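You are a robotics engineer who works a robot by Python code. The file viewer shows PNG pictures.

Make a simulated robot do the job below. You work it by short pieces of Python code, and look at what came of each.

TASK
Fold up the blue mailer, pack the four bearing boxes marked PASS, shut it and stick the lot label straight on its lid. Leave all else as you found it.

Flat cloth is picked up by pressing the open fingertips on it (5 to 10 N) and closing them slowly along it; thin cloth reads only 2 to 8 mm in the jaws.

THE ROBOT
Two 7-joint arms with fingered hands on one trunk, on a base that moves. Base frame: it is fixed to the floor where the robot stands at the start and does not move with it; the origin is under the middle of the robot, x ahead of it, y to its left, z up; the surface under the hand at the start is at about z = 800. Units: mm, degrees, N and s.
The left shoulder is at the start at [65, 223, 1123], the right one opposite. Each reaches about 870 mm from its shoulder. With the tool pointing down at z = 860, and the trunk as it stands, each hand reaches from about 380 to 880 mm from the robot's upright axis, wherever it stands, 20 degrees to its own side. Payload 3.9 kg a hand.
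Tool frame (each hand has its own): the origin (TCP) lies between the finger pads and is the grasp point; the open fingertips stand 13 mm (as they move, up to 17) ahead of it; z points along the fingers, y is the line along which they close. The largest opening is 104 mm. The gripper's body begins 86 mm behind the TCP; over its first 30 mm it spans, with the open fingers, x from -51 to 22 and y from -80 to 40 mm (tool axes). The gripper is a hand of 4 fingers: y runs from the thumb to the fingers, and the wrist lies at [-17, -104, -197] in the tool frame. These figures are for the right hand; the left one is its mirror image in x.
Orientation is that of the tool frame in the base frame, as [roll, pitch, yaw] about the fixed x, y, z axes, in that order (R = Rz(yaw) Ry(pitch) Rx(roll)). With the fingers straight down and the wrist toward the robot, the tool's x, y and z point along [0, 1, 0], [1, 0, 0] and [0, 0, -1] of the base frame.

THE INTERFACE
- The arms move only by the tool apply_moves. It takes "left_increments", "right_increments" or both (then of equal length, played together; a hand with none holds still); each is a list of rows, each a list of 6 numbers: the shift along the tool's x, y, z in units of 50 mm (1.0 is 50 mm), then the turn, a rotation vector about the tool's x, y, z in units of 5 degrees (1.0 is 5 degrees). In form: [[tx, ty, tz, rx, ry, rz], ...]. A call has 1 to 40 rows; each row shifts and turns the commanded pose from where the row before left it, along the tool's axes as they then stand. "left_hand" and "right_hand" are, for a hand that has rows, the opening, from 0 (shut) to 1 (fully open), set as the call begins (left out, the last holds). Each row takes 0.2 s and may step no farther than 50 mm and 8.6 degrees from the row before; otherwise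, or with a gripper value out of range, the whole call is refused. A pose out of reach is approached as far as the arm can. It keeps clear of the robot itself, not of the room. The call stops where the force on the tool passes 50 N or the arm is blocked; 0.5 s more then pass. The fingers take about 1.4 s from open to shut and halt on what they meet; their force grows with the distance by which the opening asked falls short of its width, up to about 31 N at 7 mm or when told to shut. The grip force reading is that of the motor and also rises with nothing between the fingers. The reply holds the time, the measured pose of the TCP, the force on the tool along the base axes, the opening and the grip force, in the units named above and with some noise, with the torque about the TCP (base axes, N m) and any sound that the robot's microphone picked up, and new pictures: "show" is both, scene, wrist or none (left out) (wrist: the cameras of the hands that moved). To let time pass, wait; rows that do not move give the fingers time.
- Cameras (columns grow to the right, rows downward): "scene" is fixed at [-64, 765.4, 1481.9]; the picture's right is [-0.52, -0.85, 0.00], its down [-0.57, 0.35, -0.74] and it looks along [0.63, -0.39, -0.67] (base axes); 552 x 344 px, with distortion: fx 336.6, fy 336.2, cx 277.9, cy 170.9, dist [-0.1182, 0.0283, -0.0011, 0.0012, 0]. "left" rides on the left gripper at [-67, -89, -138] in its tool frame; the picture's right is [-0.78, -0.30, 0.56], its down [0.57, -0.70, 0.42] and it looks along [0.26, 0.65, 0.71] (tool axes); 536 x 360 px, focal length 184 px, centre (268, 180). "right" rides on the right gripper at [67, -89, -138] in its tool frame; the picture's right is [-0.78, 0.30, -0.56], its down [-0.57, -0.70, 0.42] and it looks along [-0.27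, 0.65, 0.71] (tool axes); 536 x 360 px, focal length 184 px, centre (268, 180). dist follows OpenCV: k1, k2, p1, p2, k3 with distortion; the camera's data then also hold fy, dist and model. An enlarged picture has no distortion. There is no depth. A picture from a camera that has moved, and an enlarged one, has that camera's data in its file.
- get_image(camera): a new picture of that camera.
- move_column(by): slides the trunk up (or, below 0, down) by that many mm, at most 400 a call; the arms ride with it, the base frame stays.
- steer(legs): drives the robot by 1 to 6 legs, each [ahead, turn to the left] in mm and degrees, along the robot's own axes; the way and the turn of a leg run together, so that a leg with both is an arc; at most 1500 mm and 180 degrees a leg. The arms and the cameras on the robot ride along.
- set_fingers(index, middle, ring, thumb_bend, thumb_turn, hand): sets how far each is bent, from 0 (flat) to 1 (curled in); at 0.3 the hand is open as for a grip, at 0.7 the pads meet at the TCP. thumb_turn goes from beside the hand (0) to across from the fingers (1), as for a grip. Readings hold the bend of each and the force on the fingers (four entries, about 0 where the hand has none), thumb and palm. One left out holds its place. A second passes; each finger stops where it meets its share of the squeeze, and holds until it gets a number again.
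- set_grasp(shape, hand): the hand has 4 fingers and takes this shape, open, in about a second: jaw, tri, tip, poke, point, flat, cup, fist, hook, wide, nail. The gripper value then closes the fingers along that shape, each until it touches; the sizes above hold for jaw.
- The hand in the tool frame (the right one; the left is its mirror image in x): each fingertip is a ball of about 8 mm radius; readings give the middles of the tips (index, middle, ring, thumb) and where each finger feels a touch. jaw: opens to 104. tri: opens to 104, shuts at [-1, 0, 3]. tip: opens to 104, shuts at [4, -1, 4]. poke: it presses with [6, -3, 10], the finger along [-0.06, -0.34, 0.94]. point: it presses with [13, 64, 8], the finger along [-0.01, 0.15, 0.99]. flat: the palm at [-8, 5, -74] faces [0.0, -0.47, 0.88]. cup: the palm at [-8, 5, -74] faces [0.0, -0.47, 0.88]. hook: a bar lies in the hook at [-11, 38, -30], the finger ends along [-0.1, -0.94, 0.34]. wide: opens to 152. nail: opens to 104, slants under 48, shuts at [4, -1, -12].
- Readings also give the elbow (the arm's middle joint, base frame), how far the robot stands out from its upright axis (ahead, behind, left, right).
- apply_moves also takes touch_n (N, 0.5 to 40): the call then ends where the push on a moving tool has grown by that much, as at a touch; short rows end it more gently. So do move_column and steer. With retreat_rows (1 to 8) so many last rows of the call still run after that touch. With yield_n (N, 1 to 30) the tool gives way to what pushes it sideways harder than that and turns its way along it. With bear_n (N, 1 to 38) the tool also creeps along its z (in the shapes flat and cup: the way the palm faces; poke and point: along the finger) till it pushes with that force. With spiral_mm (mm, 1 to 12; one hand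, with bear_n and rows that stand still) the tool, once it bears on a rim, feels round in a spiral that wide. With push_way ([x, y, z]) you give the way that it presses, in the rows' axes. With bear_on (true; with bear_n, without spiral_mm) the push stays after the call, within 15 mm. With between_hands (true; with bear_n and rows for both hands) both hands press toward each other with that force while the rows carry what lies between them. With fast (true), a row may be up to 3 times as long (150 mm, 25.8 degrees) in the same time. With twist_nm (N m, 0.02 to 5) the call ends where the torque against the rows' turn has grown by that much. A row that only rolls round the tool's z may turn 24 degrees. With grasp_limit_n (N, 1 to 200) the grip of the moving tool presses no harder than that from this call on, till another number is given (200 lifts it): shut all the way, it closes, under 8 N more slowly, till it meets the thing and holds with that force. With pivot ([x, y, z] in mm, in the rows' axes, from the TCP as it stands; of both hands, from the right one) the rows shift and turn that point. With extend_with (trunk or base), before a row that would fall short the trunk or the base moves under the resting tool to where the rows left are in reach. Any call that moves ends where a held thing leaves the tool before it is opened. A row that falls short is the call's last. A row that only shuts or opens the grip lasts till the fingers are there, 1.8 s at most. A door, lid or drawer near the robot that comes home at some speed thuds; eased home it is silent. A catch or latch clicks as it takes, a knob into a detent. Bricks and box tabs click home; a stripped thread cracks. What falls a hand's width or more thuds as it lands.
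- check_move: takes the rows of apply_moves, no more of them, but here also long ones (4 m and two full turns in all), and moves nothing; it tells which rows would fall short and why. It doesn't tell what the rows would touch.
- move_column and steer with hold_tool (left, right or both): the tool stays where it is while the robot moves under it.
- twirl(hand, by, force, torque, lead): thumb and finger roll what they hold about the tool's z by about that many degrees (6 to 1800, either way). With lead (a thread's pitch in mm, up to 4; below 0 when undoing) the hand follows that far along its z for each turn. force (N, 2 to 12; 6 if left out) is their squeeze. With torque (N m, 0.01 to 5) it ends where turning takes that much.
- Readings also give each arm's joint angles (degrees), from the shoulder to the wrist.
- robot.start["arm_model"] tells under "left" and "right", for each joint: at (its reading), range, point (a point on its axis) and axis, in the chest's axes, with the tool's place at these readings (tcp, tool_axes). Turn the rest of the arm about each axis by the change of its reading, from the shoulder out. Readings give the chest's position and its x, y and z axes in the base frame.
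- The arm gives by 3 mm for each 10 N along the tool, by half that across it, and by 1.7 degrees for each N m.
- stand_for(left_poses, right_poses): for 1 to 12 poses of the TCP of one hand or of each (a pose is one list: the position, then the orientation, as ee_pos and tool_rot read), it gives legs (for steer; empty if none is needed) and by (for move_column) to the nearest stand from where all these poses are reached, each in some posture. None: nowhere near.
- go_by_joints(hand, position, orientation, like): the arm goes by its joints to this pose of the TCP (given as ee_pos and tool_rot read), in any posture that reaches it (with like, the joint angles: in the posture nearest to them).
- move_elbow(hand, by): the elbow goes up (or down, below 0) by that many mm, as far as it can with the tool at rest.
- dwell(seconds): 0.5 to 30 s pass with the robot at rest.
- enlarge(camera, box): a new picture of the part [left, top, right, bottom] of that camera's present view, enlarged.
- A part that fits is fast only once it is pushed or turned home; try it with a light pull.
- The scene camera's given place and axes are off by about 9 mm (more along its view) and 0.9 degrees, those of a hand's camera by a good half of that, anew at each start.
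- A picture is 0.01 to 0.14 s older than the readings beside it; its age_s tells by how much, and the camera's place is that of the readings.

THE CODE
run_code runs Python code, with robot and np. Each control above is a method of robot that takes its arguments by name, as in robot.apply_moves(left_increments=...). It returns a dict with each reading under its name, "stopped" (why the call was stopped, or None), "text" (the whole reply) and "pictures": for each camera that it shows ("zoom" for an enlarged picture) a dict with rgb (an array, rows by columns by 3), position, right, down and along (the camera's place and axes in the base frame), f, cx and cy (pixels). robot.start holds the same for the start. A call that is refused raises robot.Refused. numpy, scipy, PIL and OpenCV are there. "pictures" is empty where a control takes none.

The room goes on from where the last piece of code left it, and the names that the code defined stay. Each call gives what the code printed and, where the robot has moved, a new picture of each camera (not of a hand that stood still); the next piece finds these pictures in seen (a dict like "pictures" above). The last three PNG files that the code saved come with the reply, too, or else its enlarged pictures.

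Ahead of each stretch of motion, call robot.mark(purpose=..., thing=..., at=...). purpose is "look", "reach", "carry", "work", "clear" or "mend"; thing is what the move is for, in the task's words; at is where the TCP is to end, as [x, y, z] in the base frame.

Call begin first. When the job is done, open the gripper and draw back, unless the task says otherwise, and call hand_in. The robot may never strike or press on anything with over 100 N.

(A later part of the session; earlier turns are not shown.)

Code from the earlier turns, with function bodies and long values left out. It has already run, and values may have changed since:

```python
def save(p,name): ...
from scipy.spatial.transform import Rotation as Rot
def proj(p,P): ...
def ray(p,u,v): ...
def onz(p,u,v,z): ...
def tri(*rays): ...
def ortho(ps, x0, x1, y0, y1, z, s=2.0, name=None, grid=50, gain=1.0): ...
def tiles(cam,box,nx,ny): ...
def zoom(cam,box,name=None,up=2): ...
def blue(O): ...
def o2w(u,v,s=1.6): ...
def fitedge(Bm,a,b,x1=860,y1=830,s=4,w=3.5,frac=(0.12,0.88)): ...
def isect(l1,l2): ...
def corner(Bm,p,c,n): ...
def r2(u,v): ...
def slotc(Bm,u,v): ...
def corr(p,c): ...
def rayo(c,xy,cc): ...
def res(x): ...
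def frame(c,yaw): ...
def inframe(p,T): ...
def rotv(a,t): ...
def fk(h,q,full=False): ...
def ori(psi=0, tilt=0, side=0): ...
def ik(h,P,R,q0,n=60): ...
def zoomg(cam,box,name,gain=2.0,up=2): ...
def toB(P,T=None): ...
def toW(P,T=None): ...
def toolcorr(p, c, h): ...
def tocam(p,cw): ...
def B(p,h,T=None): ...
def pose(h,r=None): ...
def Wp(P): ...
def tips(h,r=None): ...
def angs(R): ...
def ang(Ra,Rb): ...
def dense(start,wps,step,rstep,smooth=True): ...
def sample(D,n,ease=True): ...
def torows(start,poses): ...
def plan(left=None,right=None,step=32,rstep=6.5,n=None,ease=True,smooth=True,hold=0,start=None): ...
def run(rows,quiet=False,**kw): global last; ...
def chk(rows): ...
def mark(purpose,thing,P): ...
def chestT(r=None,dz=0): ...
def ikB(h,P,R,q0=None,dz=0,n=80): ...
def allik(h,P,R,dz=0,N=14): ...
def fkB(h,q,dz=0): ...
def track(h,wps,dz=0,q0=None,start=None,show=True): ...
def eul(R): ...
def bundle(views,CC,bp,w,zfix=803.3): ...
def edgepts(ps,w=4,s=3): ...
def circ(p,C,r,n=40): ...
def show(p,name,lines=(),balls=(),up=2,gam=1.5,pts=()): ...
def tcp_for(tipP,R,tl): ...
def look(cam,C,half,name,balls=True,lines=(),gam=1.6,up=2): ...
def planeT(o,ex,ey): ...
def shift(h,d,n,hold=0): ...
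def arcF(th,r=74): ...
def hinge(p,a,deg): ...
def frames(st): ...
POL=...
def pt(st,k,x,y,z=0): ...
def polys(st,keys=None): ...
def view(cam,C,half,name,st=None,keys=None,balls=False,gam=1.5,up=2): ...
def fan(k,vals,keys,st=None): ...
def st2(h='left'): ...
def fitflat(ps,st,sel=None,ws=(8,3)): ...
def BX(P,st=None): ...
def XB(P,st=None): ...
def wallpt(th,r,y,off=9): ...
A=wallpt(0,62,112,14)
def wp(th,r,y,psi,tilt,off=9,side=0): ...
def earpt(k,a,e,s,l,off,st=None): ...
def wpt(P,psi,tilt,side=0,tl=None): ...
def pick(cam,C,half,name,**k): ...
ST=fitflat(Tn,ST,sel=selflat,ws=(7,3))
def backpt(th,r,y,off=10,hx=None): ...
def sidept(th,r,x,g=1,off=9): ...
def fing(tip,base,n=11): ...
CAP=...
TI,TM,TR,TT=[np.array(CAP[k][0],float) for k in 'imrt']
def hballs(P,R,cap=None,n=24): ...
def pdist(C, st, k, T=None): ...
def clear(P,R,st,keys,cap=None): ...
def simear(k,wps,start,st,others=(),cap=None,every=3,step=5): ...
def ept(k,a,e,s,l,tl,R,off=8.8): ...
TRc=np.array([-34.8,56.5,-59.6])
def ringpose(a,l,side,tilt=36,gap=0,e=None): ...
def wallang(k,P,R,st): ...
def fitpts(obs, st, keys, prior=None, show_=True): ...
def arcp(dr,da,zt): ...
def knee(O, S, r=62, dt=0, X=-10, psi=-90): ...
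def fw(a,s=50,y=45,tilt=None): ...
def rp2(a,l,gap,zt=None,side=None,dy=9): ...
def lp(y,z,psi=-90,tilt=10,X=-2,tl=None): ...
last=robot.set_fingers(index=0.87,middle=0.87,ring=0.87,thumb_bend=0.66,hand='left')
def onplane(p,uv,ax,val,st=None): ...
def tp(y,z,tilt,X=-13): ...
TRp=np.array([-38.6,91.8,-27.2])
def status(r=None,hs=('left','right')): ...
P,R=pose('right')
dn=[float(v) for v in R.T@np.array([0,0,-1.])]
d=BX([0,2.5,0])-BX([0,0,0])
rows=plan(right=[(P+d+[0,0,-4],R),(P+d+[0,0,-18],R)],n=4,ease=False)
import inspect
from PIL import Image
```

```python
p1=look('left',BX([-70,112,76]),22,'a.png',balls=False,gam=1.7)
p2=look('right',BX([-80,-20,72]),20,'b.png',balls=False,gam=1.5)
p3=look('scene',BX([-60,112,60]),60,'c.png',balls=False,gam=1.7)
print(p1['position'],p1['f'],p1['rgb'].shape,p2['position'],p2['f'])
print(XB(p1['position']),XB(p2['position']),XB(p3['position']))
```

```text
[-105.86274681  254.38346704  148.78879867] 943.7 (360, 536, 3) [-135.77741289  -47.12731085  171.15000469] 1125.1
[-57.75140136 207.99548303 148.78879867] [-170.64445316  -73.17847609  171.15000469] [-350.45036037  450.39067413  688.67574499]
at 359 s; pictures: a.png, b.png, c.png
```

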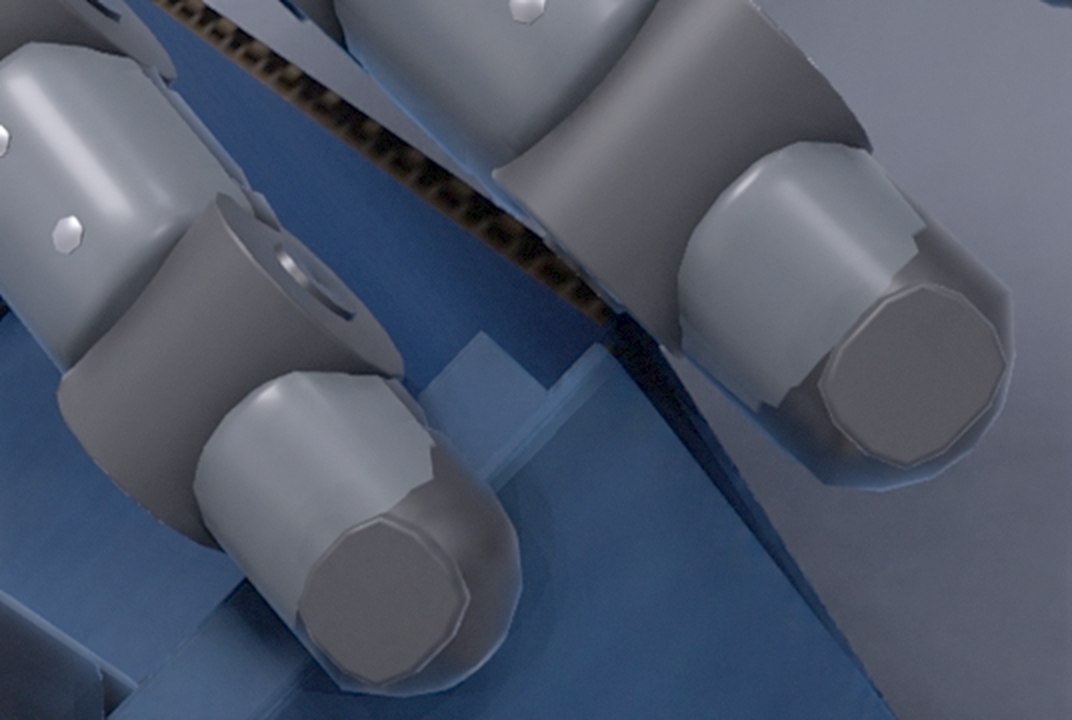

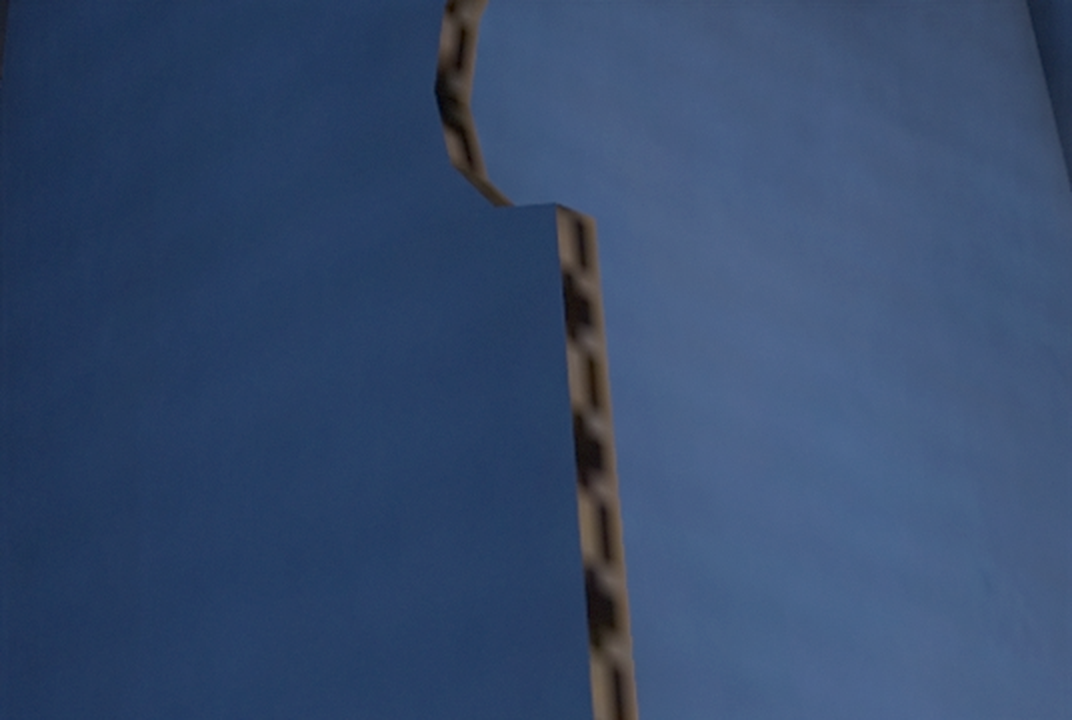

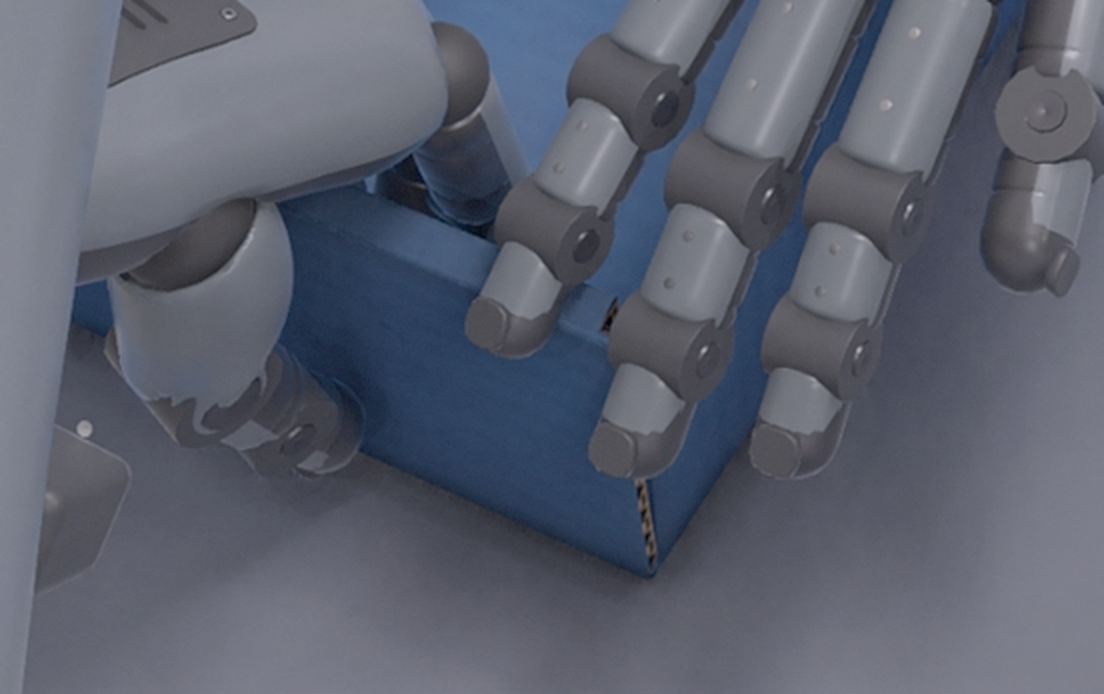

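```python
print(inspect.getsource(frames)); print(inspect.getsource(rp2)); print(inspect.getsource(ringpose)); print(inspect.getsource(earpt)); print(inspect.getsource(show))
# thickness from b.png
for uv1,uv2 in [((557,210),(597,220)),((590,715),(637,715))]:
    a=ray(p2,np.array(uv1)/2); b=ray(p2,np.array(uv2)/2)
    print(a,b)
A=onz(p2,np.array([557,210])/2,72.0); Bq=onz(p2,np.array([597,220])/2,72.3); print(XB(A),XB(Bq))
A=onz(p2,np.array([590,715])/2,72.0); Bq=onz(p2,np.array([637,715])/2,72.3); print(XB(A),XB(Bq))
p4=view('scene',BX([60,-60,50]),110,'a.png',keys=['B0','Bk','F','eBR','eFR','OL','Lid'] if False else None,gam=1.6)
p5=view('right',BX([60,60,60]),110,'b.png',gam=1.6)
```

```text
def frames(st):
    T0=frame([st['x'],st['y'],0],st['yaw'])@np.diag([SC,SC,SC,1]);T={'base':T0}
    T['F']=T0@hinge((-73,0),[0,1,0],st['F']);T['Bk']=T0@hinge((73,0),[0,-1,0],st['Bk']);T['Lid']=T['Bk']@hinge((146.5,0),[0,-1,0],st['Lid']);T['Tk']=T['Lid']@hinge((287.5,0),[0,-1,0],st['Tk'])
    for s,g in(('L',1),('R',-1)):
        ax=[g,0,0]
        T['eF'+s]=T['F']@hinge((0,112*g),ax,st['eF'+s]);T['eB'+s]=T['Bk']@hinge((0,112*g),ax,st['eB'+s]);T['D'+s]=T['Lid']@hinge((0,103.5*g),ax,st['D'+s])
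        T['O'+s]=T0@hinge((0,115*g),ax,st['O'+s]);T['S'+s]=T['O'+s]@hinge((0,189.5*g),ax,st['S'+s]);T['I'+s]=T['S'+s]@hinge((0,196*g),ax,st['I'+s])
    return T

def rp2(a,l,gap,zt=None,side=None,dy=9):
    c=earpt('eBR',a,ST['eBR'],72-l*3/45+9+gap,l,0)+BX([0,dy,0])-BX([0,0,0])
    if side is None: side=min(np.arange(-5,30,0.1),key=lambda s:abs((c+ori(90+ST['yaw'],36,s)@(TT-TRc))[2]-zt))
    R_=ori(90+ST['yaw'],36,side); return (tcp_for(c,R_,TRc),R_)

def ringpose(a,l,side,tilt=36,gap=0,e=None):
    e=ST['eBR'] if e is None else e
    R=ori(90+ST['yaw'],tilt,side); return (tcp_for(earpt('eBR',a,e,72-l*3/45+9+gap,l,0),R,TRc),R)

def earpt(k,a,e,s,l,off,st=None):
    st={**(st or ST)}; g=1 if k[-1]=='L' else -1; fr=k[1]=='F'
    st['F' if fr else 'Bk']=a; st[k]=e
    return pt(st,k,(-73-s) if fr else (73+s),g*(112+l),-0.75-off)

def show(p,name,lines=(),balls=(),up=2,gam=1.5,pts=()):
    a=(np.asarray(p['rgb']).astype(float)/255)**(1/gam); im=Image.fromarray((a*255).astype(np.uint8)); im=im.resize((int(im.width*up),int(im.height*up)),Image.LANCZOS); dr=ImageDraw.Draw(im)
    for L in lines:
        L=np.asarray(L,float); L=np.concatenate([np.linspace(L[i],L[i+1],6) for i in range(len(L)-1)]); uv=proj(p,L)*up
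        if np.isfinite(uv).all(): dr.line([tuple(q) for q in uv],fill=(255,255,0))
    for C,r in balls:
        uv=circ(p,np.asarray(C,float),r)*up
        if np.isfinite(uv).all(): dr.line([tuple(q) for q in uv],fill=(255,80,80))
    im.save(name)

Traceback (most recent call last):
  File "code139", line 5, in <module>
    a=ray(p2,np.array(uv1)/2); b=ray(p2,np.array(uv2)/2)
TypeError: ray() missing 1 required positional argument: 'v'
at 359 s; pictures: none, as the robot has not moved
```

```python
p4=view('scene',BX([60,-60,50]),110,'a.png',gam=1.6)
p5=view('right',BX([60,60,60]),110,'b.png',gam=1.6)
```

```text
at 359 s; pictures: a.png, b.png
```

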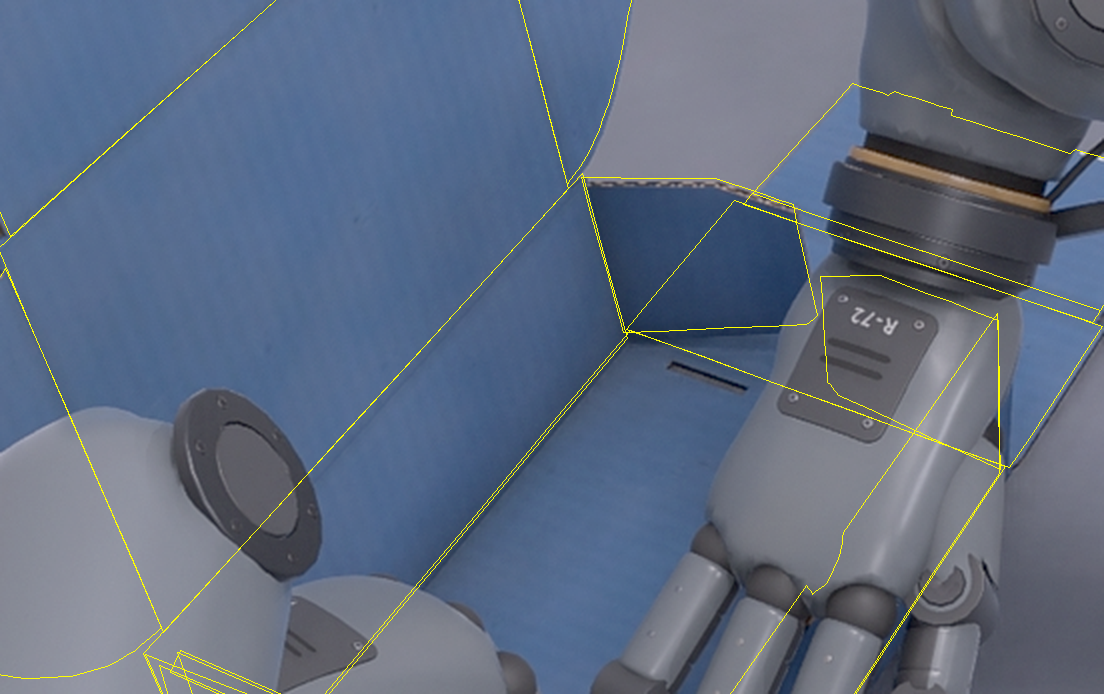

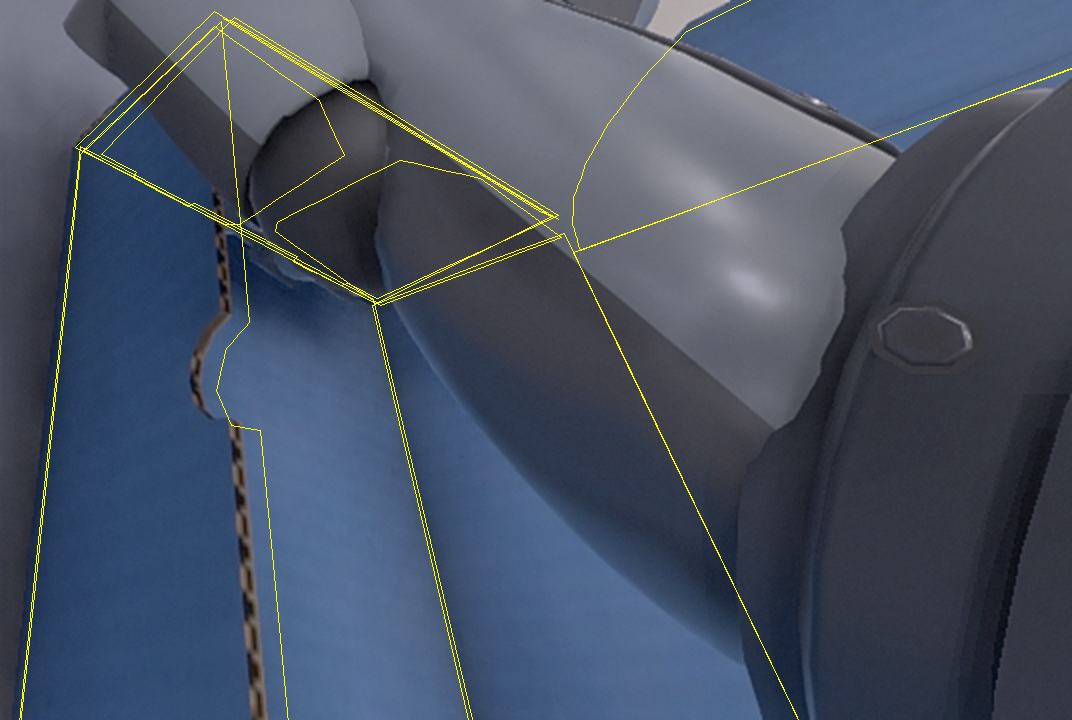

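```python
A=onz(p2,557/2,210/2,72.0); Bq=onz(p2,597/2,220/2,72.3); print(XB(A),XB(Bq),np.linalg.norm(A-Bq))
A=onz(p2,590/2,715/2,72.0); Bq=onz(p2,637/2,715/2,72.3); print(XB(A),XB(Bq),np.linalg.norm(A-Bq))
print('TI',TI,'TM',TM,'TR',TR,'TT',TT,'TRc',TRc,'TRp',TRp)
ST0=dict(ST)
for l in (15,25,35,45):
  for a in (82,90):
    P,R=rp2(a,l,0,zt=79)
    print(l,a,angs(R),'TCP',np.round(XB(P)),[np.round(XB(P+R@t)).tolist() for t in (TI,TM,TR,TT)],np.round(XB(earpt('eBR',a,68,72-l*3/45,l,0))))
for l in (15,25,35,45): print(l,np.round(XB(earpt('eFR',85,84,72-l*3/45,l,0))),np.round(XB(earpt('eFR',90,84,72-l*3/45,l,0))))
print(CAP)
```

```text
[-77.71677072 -10.63459447  72.        ] [-74.92395577 -10.35517056  72.3       ] 2.822745663174101
[-77.77051257 -36.94519737  72.        ] [-74.87722366 -36.25261694  72.3       ] 2.9901151117011735
TI [ 16.2  95.2 -23. ] TM [-11.  105.5 -18.5] TR [-39.2  96.9 -22.5] TT [ 40.7  55.8 -46. ] TRc [-34.8  56.5 -59.6] TRp [-38.6  91.8 -27.2]
15 82 [106.2  36.    7.2] TCP [  26. -120.    4.] [[19.0, -56.0, 80.0], [47.0, -45.0, 79.0], [74.0, -55.0, 74.0], [-6.0, -102.0, 79.0]] [  69. -118.   72.]
15 90 [106.2  36.    8.1] TCP [  13. -120.    4.] [[8.0, -56.0, 80.0], [35.0, -45.0, 79.0], [63.0, -55.0, 73.0], [-17.0, -102.0, 79.0]] [  59. -118.   71.]
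25 82 [106.2  36.    6.8] TCP [  17. -124.    5.] [[10.0, -60.0, 81.0], [37.0, -49.0, 80.0], [65.0, -58.0, 75.0], [-15.0, -106.0, 79.0]] [  60. -122.   72.]
25 90 [106.2  36.    8.6] TCP [   3. -124.    4.] [[-1.0, -60.0, 80.0], [26.0, -49.0, 78.0], [53.0, -58.0, 72.0], [-26.0, -106.0, 79.0]] [  50. -122.   70.]
35 82 [106.2  36.    6.3] TCP [   9. -127.    5.] [[1.0, -64.0, 81.0], [28.0, -53.0, 80.0], [56.0, -62.0, 75.0], [-24.0, -109.0, 79.0]] [  51. -126.   73.]
35 90 [106.2  36.    9.1] TCP [  -6. -127.    3.] [[-11.0, -64.0, 80.0], [17.0, -53.0, 78.0], [44.0, -62.0, 71.0], [-36.0, -109.0, 79.0]] [  41. -126.   69.]
45 82 [106.2  36.    5.8] TCP [  -0. -131.    5.] [[-9.0, -68.0, 81.0], [19.0, -57.0, 81.0], [46.0, -66.0, 76.0], [-34.0, -113.0, 79.0]] [  41. -130.   74.]
45 90 [106.2  36.    9.6] TCP [ -16. -131.    3.] [[-20.0, -68.0, 79.0], [7.0, -57.0, 77.0], [35.0, -66.0, 71.0], [-45.0, -113.0, 79.0]] [  31. -130.   69.]
15 [ -65. -114.   72.] [ -58. -114.   71.]
25 [ -55. -115.   72.] [ -48. -115.   70.]
35 [ -45. -116.   72.] [ -38. -116.   69.]
45 [ -35. -117.   72.] [ -28. -117.   69.]
{'i': ((16.2, 95.2, -23), (12, 26, -76), 8, 9.5), 'm': ((-11, 105.5, -18.5), (-11, 34, -79), 8, 9.5), 'r': ((-39.2, 96.9, -22.5), (-32, 31, -83), 8, 9.5), 't': ((41, 56, -46), (31, 12, -73), 8.5, 10.5)}
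at 359 s; pictures: none, as the robot has not moved
```

```python
mark('mend','blue mailer: set the back wall upright so its ear clears the strip',[-60,10,110])
P,R=pose('right')
# lift first (takes the stored push off), then start back toward the right ears
w=[(P+np.array([0,0,45.]),R),(P+np.array([8,-12,75.]),R),(P+np.array([25,-45,85.]),R)]
rows=plan(right=w,step=22)
n=len(rows['right_increments'])
rows['left_increments']=[[0.]*6]*n
print(n,chk(rows))
run(rows,left_hand=0.0,grasp_limit_n=200)
```

```text
every row is in reach
left fingertips at the last pose, as now bent (base frame): [[399.0, 669.0, 820.0], [416.0, 679.0, 820.0], [433.0, 690.0, 824.0], [397.0, 694.0, 821.0]]
right fingertips at the last pose, as now bent (base frame): [[354.0, 598.0, 947.0], [373.0, 620.0, 938.0], [400.0, 630.0, 947.0], [355.0, 552.0, 973.0]]
7 {'stopped': None, 'text': 'every row is in reach\nleft fingertips at the last pose, as now bent (base frame): [[399.0, 669.0, 820.0], [416.0, 679.0, 820.0], [433.0, 690.0, 824.0], [397.0, 694.0, 821.0]]\nright fingertips at the last pose, as now bent (base frame): [[354.0, 598.0, 947.0], [373.0, 620.0, 938.0], [400.0, 630.0, 947.0], [355.0, 552.0, 973.0]]', 'every row is in reach': '', 'left fingertips at the last pose, as now bent (base frame)': [[399.0, 669.0, 820.0], [416.0, 679.0, 820.0], [433.0, 690.0, 824.0], [397.0, 694.0, 821.0]], 'right fingertips at the last pose, as now bent (base frame)': [[354.0, 598.0, 947.0], [373.0, 620.0, 938.0], [400.0, 630.0, 947.0], [355.0, 552.0, 973.0]], 'pictures': {}}
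t 361.5 stopped: None []
  left [-34.1 181.6  19.1] [-84.4   0.2  -0.1] F [ 1.2  0.8 -0.4] gap 11.6 ff [16.4, 7.5, 1.6, 0.0, 25.9, 0.0] q [32, 58, -45, 101, 93, -59, -52]
    tips [[-41.4, 164.4, 16.0], [-21.8, 168.9, 17.2], [-2.8, 174.5, 19.4], [-34.5, 185.4, 18.8]]
  right [-77.7  17.2 114.1] [99.9  2.1  9.1] F [ 0.2 -0.7 -0.3] gap 95.8 ff [0.0, 0.0, 0.0, 0.1, 0.0, 0.0] q [35, 20, -30, 101, 74, -95, -39]
    tips [[-106.0, 108.3, 143.8], [-82.2, 123.4, 134.2], [-51.8, 118.6, 135.3], [-118.6, 64.8, 168.9]]
at 362 s; pictures: scene, right
```

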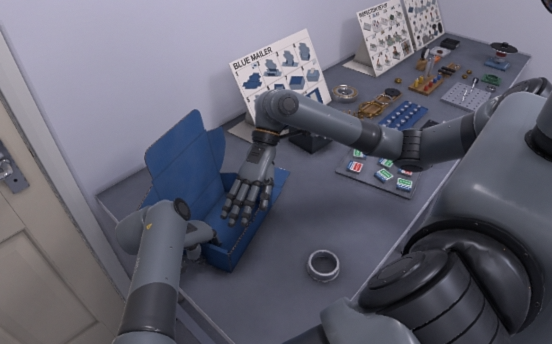

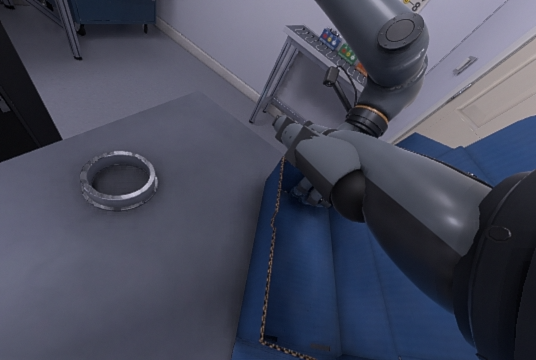

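```python
pa=look('right',BX([-35,108,10]),30,'a.png',balls=False,gam=2.0)
pb=look('left',BX([-68,112,72]),20,'b.png',balls=False,gam=1.8)
pc=look('scene',BX([-50,112,50]),55,'c.png',balls=False,gam=1.8)
```

```text
at 362 s; pictures: a.png, b.png, c.png
```

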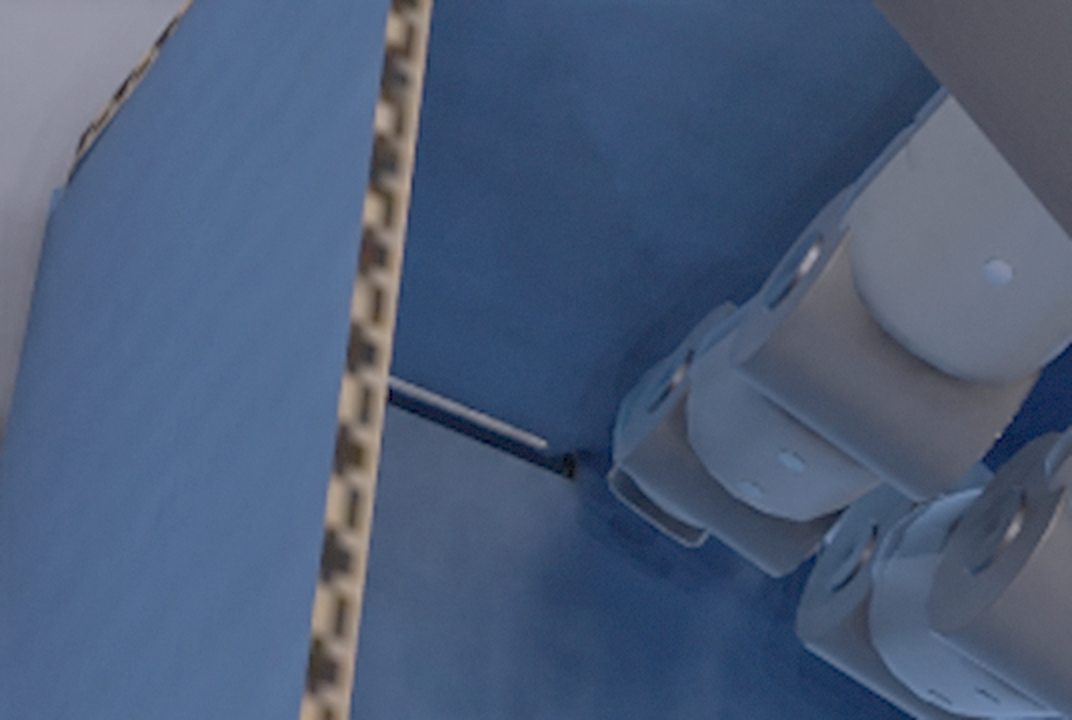

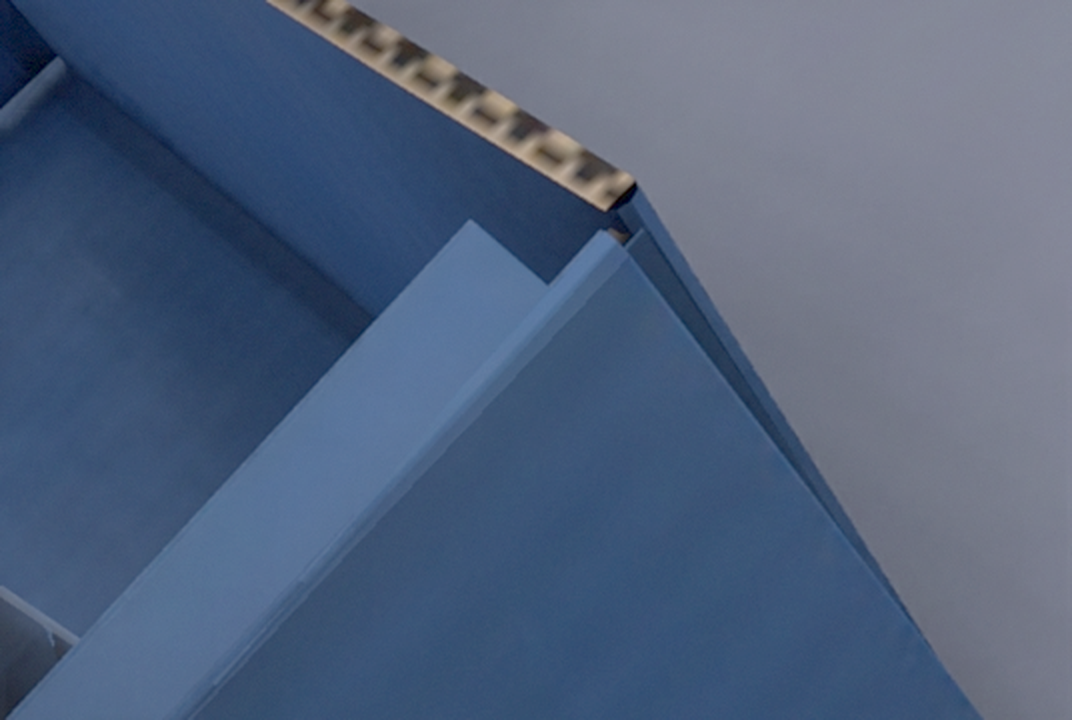

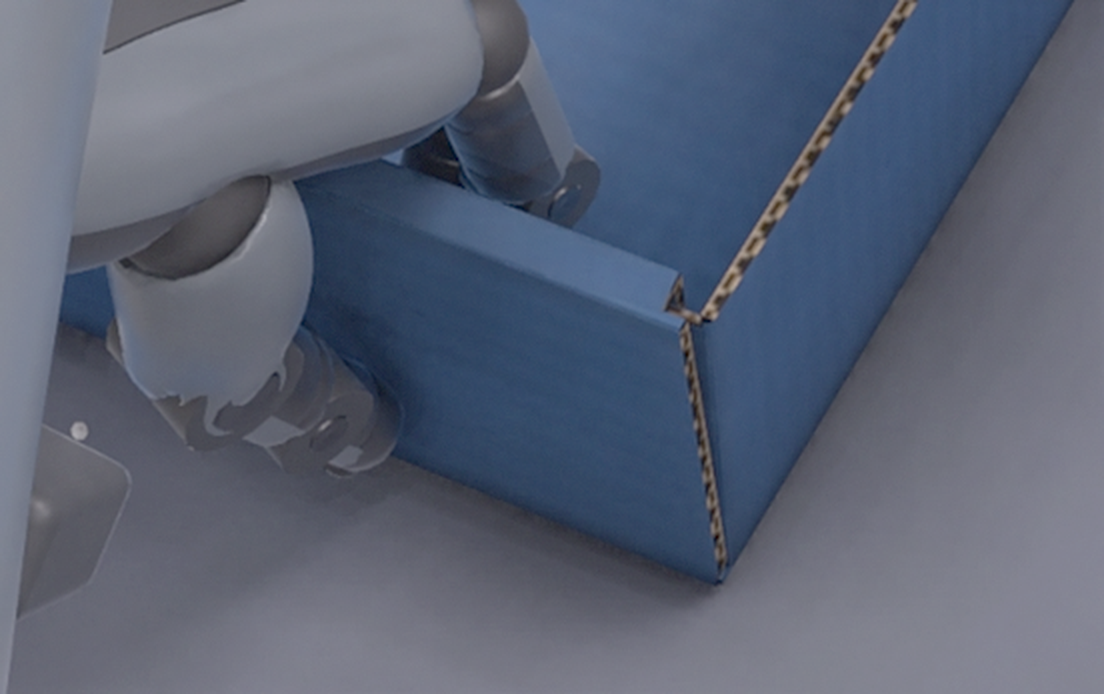

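```python
ST['yaw']=14.7; ST['F']=86; ST['SL']=68; ST['IL']=112
c0=np.array([ST['x'],ST['y']])
# keep the left wall where the fingers are
tl_=tips('left'); mid=(tl_[:2].mean(0)+tl_[3])/2; off=XB(mid)[1]-111.8
ST['x'],ST['y']=(c0+off*np.array([-np.sin(np.radians(14.7)),np.cos(np.radians(14.7))]))
print(off,ST['x'],ST['y'])
STa=dict(ST)
PL,RL=pose('left'); dps=-12.5
Rz=Rot.from_euler('z',dps,degrees=True).as_matrix()
c=PL+Rz@(np.array([ST['x'],ST['y'],0])-PL); ST['x'],ST['y']=c[:2]; ST['yaw']+=dps
print(ST['x'],ST['y'],ST['yaw'])
Pp,Rp=rp2(83,40,28,zt=79+28)
print(Pp,angs(Rp))
P,R=pose('right')
mid_=( (P+Pp)/2+np.array([0,0,18.]), ori(96,20,8))
rows=plan(left=[(PL+np.array([0,0,-0.5]),Rz@RL)],right=[mid_,(Pp,Rp)],step=26,rstep=5.5)
print(len(rows['left_increments']),chk(rows)['text'][:200])
print(clear(Pp,Rp,ST,['Lid','DR','Bk','eBR','eFR','F']))
print(clear(*mid_,ST,['Lid','DR','Bk','eBR','eFR','F']))
```

```text
0.3276114180729195 7.572242524194175 71.09485128500864
-17.32355627812848 64.69764780412478 2.1999999999999993
[ -6.76479682 -64.28874251  32.89272358] [92.2 36.   6.5]
every row is in reach
left fingertips at the last pose, as now bent (base frame): [[395.0, 670.0, 820.0], [413.0, 677.0, 821.0], [431.0, 685.0, 823.0], [399.0, 692.0, 822.0]]
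right fingertips at the last pose, as now bent (base frame): [[472.0, 521.0, 914.0], [495.0, 541.0, 912.0], [524.0, 542.0, 908.0], [465.0, 470.0, 912.0]]
8 every row is in reach
left fingertips at the last pose, as now bent (base frame): [[395.0, 670.0, 820.0], [413.0, 677.0, 821.0], [431.0, 685.0, 823.0], [399.0, 692.0, 822.0]]
right fingertips at the l
{'Lid': (24.8, 'r0', [173, -64]), 'DR': (27.3, 'r10', [178, -104]), 'Bk': (34.3, 'r0', [146, -64]), 'eBR': (27.7, 'r15', [143, -149]), 'eFR': (26.1, 't4', [-142, -157]), 'F': (52.2, 't0', [-147, -110])}
{'Lid': (68.8, 'r23', [240, -83]), 'DR': (71.4, 'r23', [240, -104]), 'Bk': (88.9, 'r0', [146, -1]), 'eBR': (103.8, 'r23', [142, -157]), 'eFR': (86.0, 't23', [-143, -141]), 'F': (73.8, 'i0', [-147, -11])}
at 362 s; pictures: scene
```

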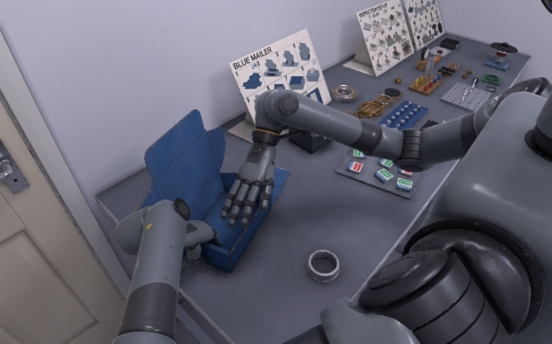

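```python
mark('mend','blue mailer: set the back wall upright so its ear clears the strip',Pp)
run(rows)
pa=view('right',BX([0,-110,50]),75,'a.png',gam=1.7,balls=True)
pb=view('scene',BX([0,-20,50]),150,'b.png',gam=1.7,balls=True)
pc=view('left',BX([-40,60,50]),90,'c.png',gam=1.7,balls=True)
```

```text
t 363.6 stopped: None []
  left [-34.1 180.3  18.8] [-96.7   0.   -0.4] F [ 0.9 -0.2  0.1] gap 11.4 ff [16.1, 7.8, 1.9, 0.1, 25.8, 0.1] q [36, 55, -46, 95, 98, -68, -66]
    tips [[-44.9, 165.1, 15.7], [-25.5, 165.9, 16.9], [-5.1, 166.7, 19.0], [-32.6, 185.5, 18.3]]
  right [ -6.5 -64.3  32.1] [92.7 36.2  6.5] F [ 0.2 -0.8 -0.6] gap 95.8 ff [0.0, 0.0, 0.0, 0.0, 0.0, 0.0] q [27, 18, -8, 71, 95, -87, -76]
    tips [[-17.6, -1.7, 109.2], [9.0, 11.4, 107.8], [37.7, 2.8, 103.8], [-39.4, -48.7, 107.1]]
at 364 s; pictures: scene, right, left, a.png, b.png, c.png
```

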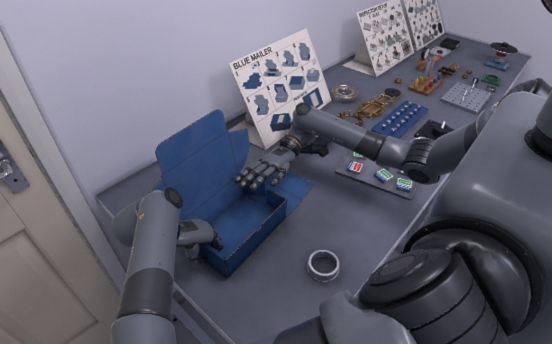

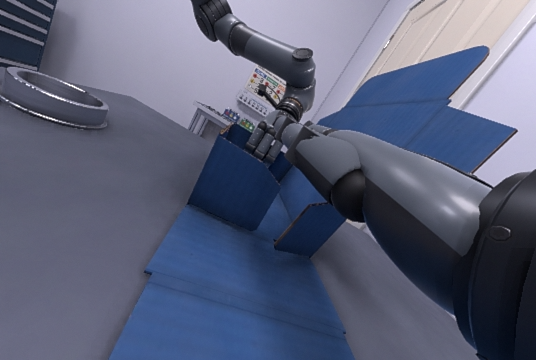

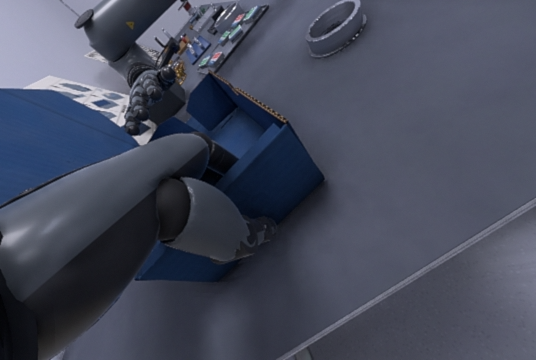

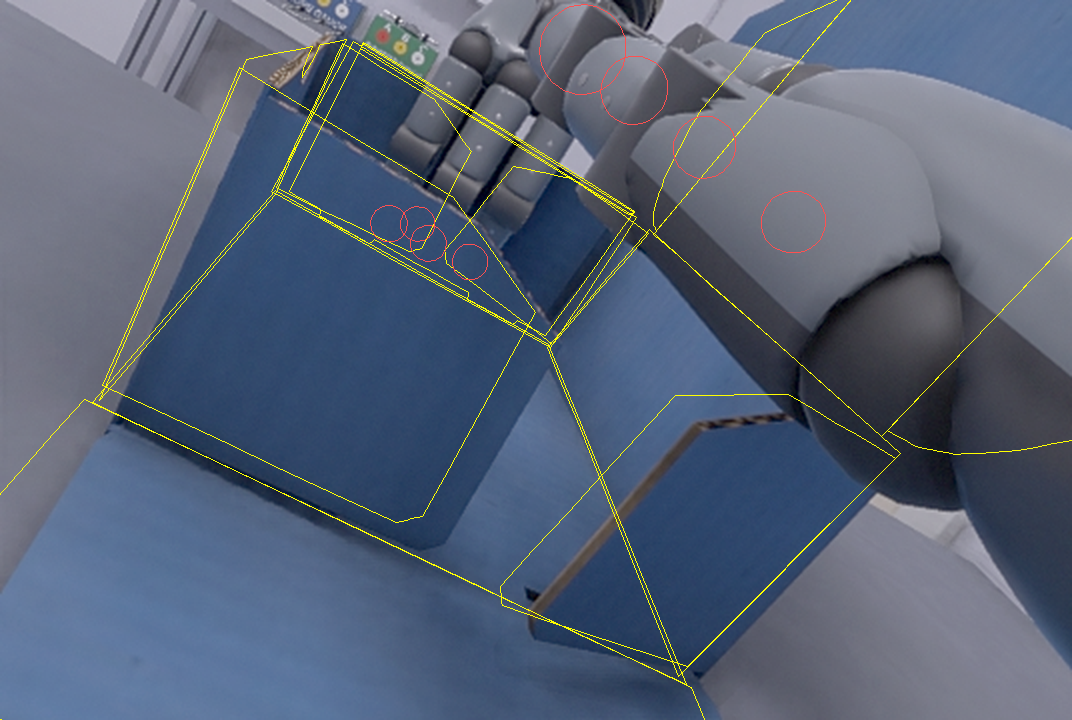

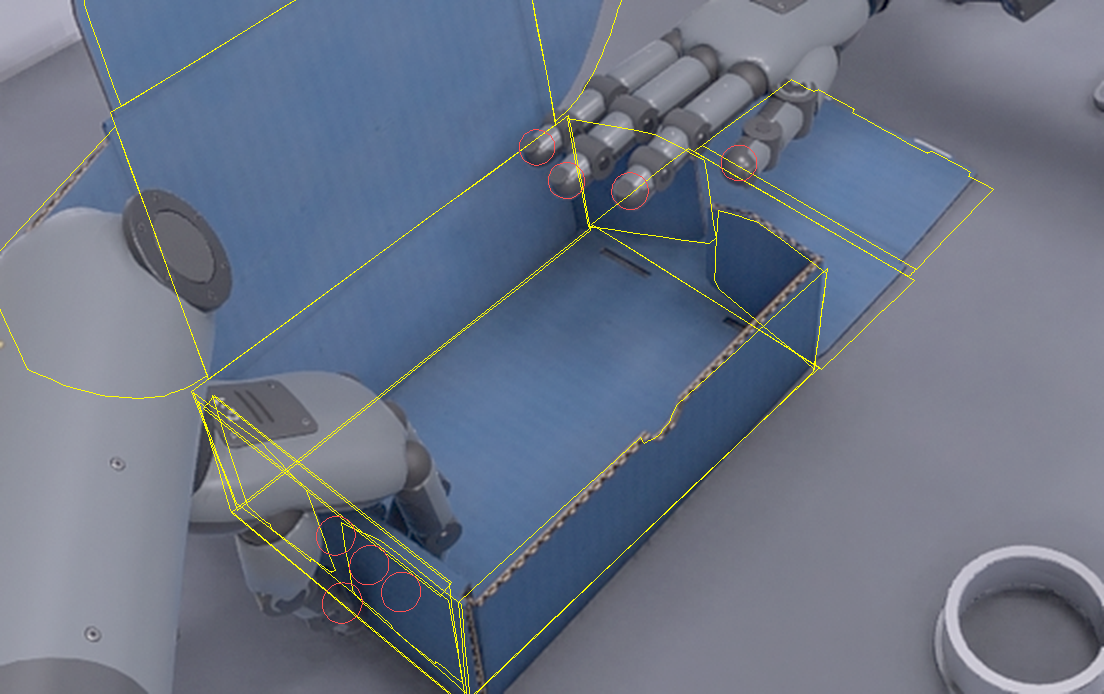

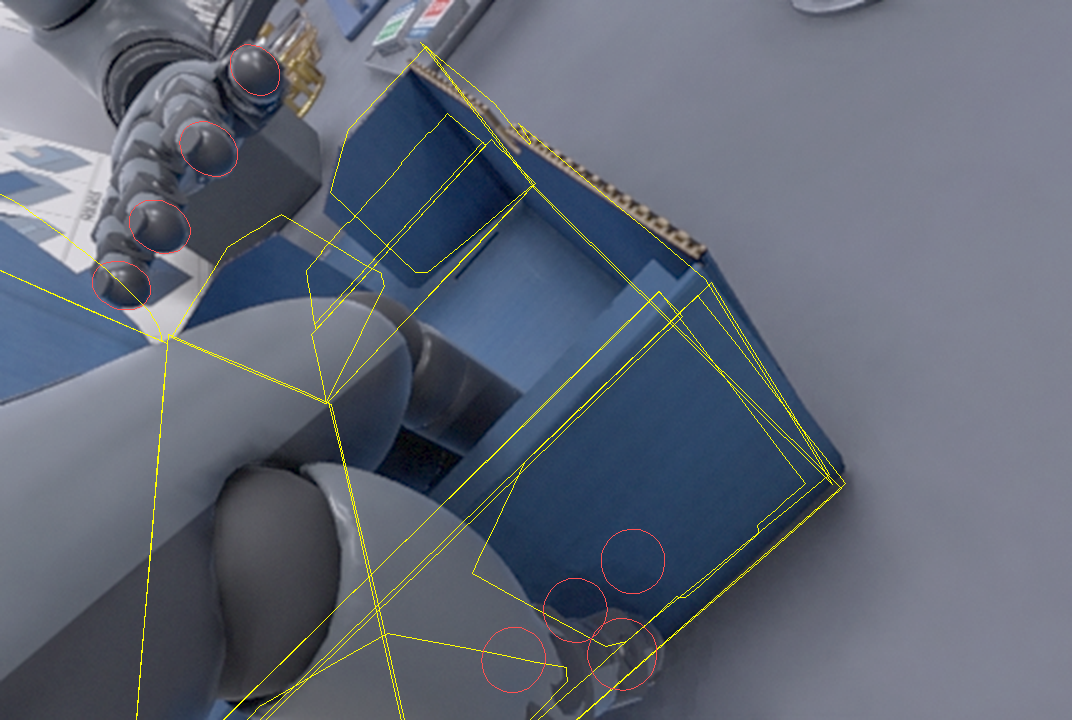

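```python
for k in POL: print(k,POL[k] if len(POL[k])<22 else POL[k][:6])
obs=[(pb,(818,259),'F',(-147,-112)),(pb,(473,603),'F',(-147,112)),(pb,(567,122),'Bk',(146,-112)),(pb,(590,228),'Bk',(73,-112)),
     (pb,(975,173),'IR',(-68,-268)),
     (pa,(697,425),'eBR',(129.5,-181)),(pa,(532,614),'eBR',(78,-181)),(pa,(268,93),'F',(-145,-112)),(pa,(110,428),'OR',(-73,-116)),
     (pc,(414,66),'F',(-147,-112)),(pc,(702,253),'F',(-147,112)),(pc,(326,212),'eFR',(-129.5,-181))]
S1=fitpts(obs,ST,['x','y','yaw','F','Bk','eBR','eFR'])
```

```text
base [(-73, -115), (-73, 115), (73, 115), (73, -115)]
F [(-73, -112), (-73, 112), (-147, 112), (-147, 11), (-140, 8), (-136.5, 0), (-140, -8), (-147, -11), (-147, -112)]
Bk [(73, -112), (73, 112), (146.5, 112), (146.5, -112)]
Lid [(146.5, -103.5), (146.5, 103.5), (287.5, 103.5), (287.5, -103.5)]
Tk [(287.5, -98.8), (287.5, 98.8), (334, 98.8), (349, 93), (355, 78), (355, -78), (349, -93), (334, -98.8)]
eBL [(76, 112), (76, 177), (80, 181.2), (129.5, 181.2), (142, 157), (145, 112)]
eFL [(-76, 112), (-76, 177), (-80, 181.2), (-129.5, 181.2), (-142, 157), (-145, 112)]
OL [(-74.5, 115), (-74.5, 189.5), (74.5, 189.5), (74.5, 115)]
SL [(-70.5, 189.5), (-70.5, 196), (70.5, 196), (70.5, 189.5)]
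IL [(-70.5, 196), (-67.5, 268), (-52, 268), (-51, 271), (-26, 271), (-25, 268), (25, 268), (26, 271), (51, 271), (52, 268), (67.5, 268), (70.5, 196)]
DL [(148.5, 103.5), (150, 114), (154, 124), (162, 135), (174, 147), (190, 159), (207, 169), (258, 169), (281, 103.5)]
eBR [(76, -112), (76, -177), (80, -181.2), (129.5, -181.2), (142, -157), (145, -112)]
eFR [(-76, -112), (-76, -177), (-80, -181.2), (-129.5, -181.2), (-142, -157), (-145, -112)]
OR [(-74.5, -115), (-74.5, -189.5), (74.5, -189.5), (74.5, -115)]
SR [(-70.5, -189.5), (-70.5, -196), (70.5, -196), (70.5, -189.5)]
IR [(-70.5, -196), (-67.5, -268), (-52, -268), (-51, -271), (-26, -271), (-25, -268), (25, -268), (26, -271), (51, -271), (52, -268), (67.5, -268), (70.5, -196)]
DR [(148.5, -103.5), (150, -114), (154, -124), (162, -135), (174, -147), (190, -159), (207, -169), (258, -169), (281, -103.5)]
{'x': -17.4, 'y': 64.6, 'yaw': 4.9, 'F': 87.6, 'Bk': 84.2, 'eBR': 66.3, 'eFR': 89.9} res [1.4 0.8 5.1 6.2 2.4 0.4 2.8 0.9 0.1 5.4 1.6 0.5]
at 364 s; pictures: none, as the robot has not moved
```

```python
ST.update({k:S1[k] for k in ['x','y','F','Bk','eBR']}); ST['yaw']=4.6; ST['eFR']=88
w=[rp2(83,40,8,zt=88),rp2(84,40,0,zt=81),rp2(87,40,-1,zt=79),rp2(91,40,-2,zt=76.5)]
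for P,R in w: print(np.round(P,1),angs(R),np.round(XB(P+R@TT),1),np.round(XB(P+R@TRc),1))
rows=plan(right=w,step=6,hold=2); n=len(rows['right_increments']); rows['left_increments']=[[0.]*6]*n
print(n,chk(rows)['text'][:30])
mark('mend','blue mailer: hold front and back wall upright by the right ears',w[-1][0])
run(rows,left_hand=0.0,grasp_limit_n=7,touch_n=14)
print(last['right_touch'])
pa=view('right',BX([0,-110,50]),75,'a.png',gam=1.7)
pb=view('scene',BX([0,-20,50]),150,'b.png',gam=1.7)
pc=look('left',BX([-68,112,72]),20,'c.png',balls=False,gam=1.8)
```

```text
[ -4.3 -65.2  13.4] [94.6 36.   7.2] [ -28.9 -112.3   88. ] [  47.4 -119.7   89.8]
[ -8.1 -65.5   5.8] [94.6 36.   8.3] [ -31.4 -112.3   81. ] [  45.  -119.7   81.4]
[-13.1 -65.9   3.6] [94.6 36.   8.8] [ -35.7 -112.3   79.1] [  40.7 -119.7   78.8]
[-19.4 -66.4   0.7] [94.6 36.   9.5] [ -41.1 -112.3   76.5] [  35.2 -119.7   75.3]
every row is in reach
left fingertips at the last pose, as now bent (base frame): [[395.0, 670.0, 820.0], [413.0, 678.0, 821.0], [431.0, 685.0, 823.0], [398.0, 693.0, 822.0]]
right fingertips at the last pose, as now bent (base frame): [[462.0, 516.0, 883.0], [484.0, 537.0, 880.0], [513.0, 538.0, 873.0], [457.0, 464.0, 882.0]]
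10 every row is in reach
left fin
t 366.3 stopped: None []
  left [-34.2 180.1  19.3] [-96.9  -0.   -0.5] F [ 0.5 -1.5  1.4] gap 11.4 ff [3.7, 1.4, 0.0, 0.0, 4.2, 0.0] q [36, 55, -46, 95, 98, -68, -66]
    tips [[-44.7, 163.1, 16.5], [-25.2, 165.3, 17.5], [-6.3, 165.5, 18.5], [-34.4, 185.9, 17.1]]
  right [-20.3 -68.1   1.8] [94.2 35.9  9.5] F [0.1 0.3 2.7] gap 95.8 ff [0.0, 0.1, 1.6, 0.0, 1.0, 0.0] q [28, 18, -9, 66, 95, -88, -79]
    tips [[-29.0, -5.2, 78.9], [-2.9, 8.7, 76.0], [26.1, -0.5, 71.7], [-49.7, -52.7, 78.3]]
[None, None, [-38.3, 43.6, -59.4], [37.4, 46.5, -43.6]]
at 366 s; pictures: scene, right, a.png, b.png, c.png
```

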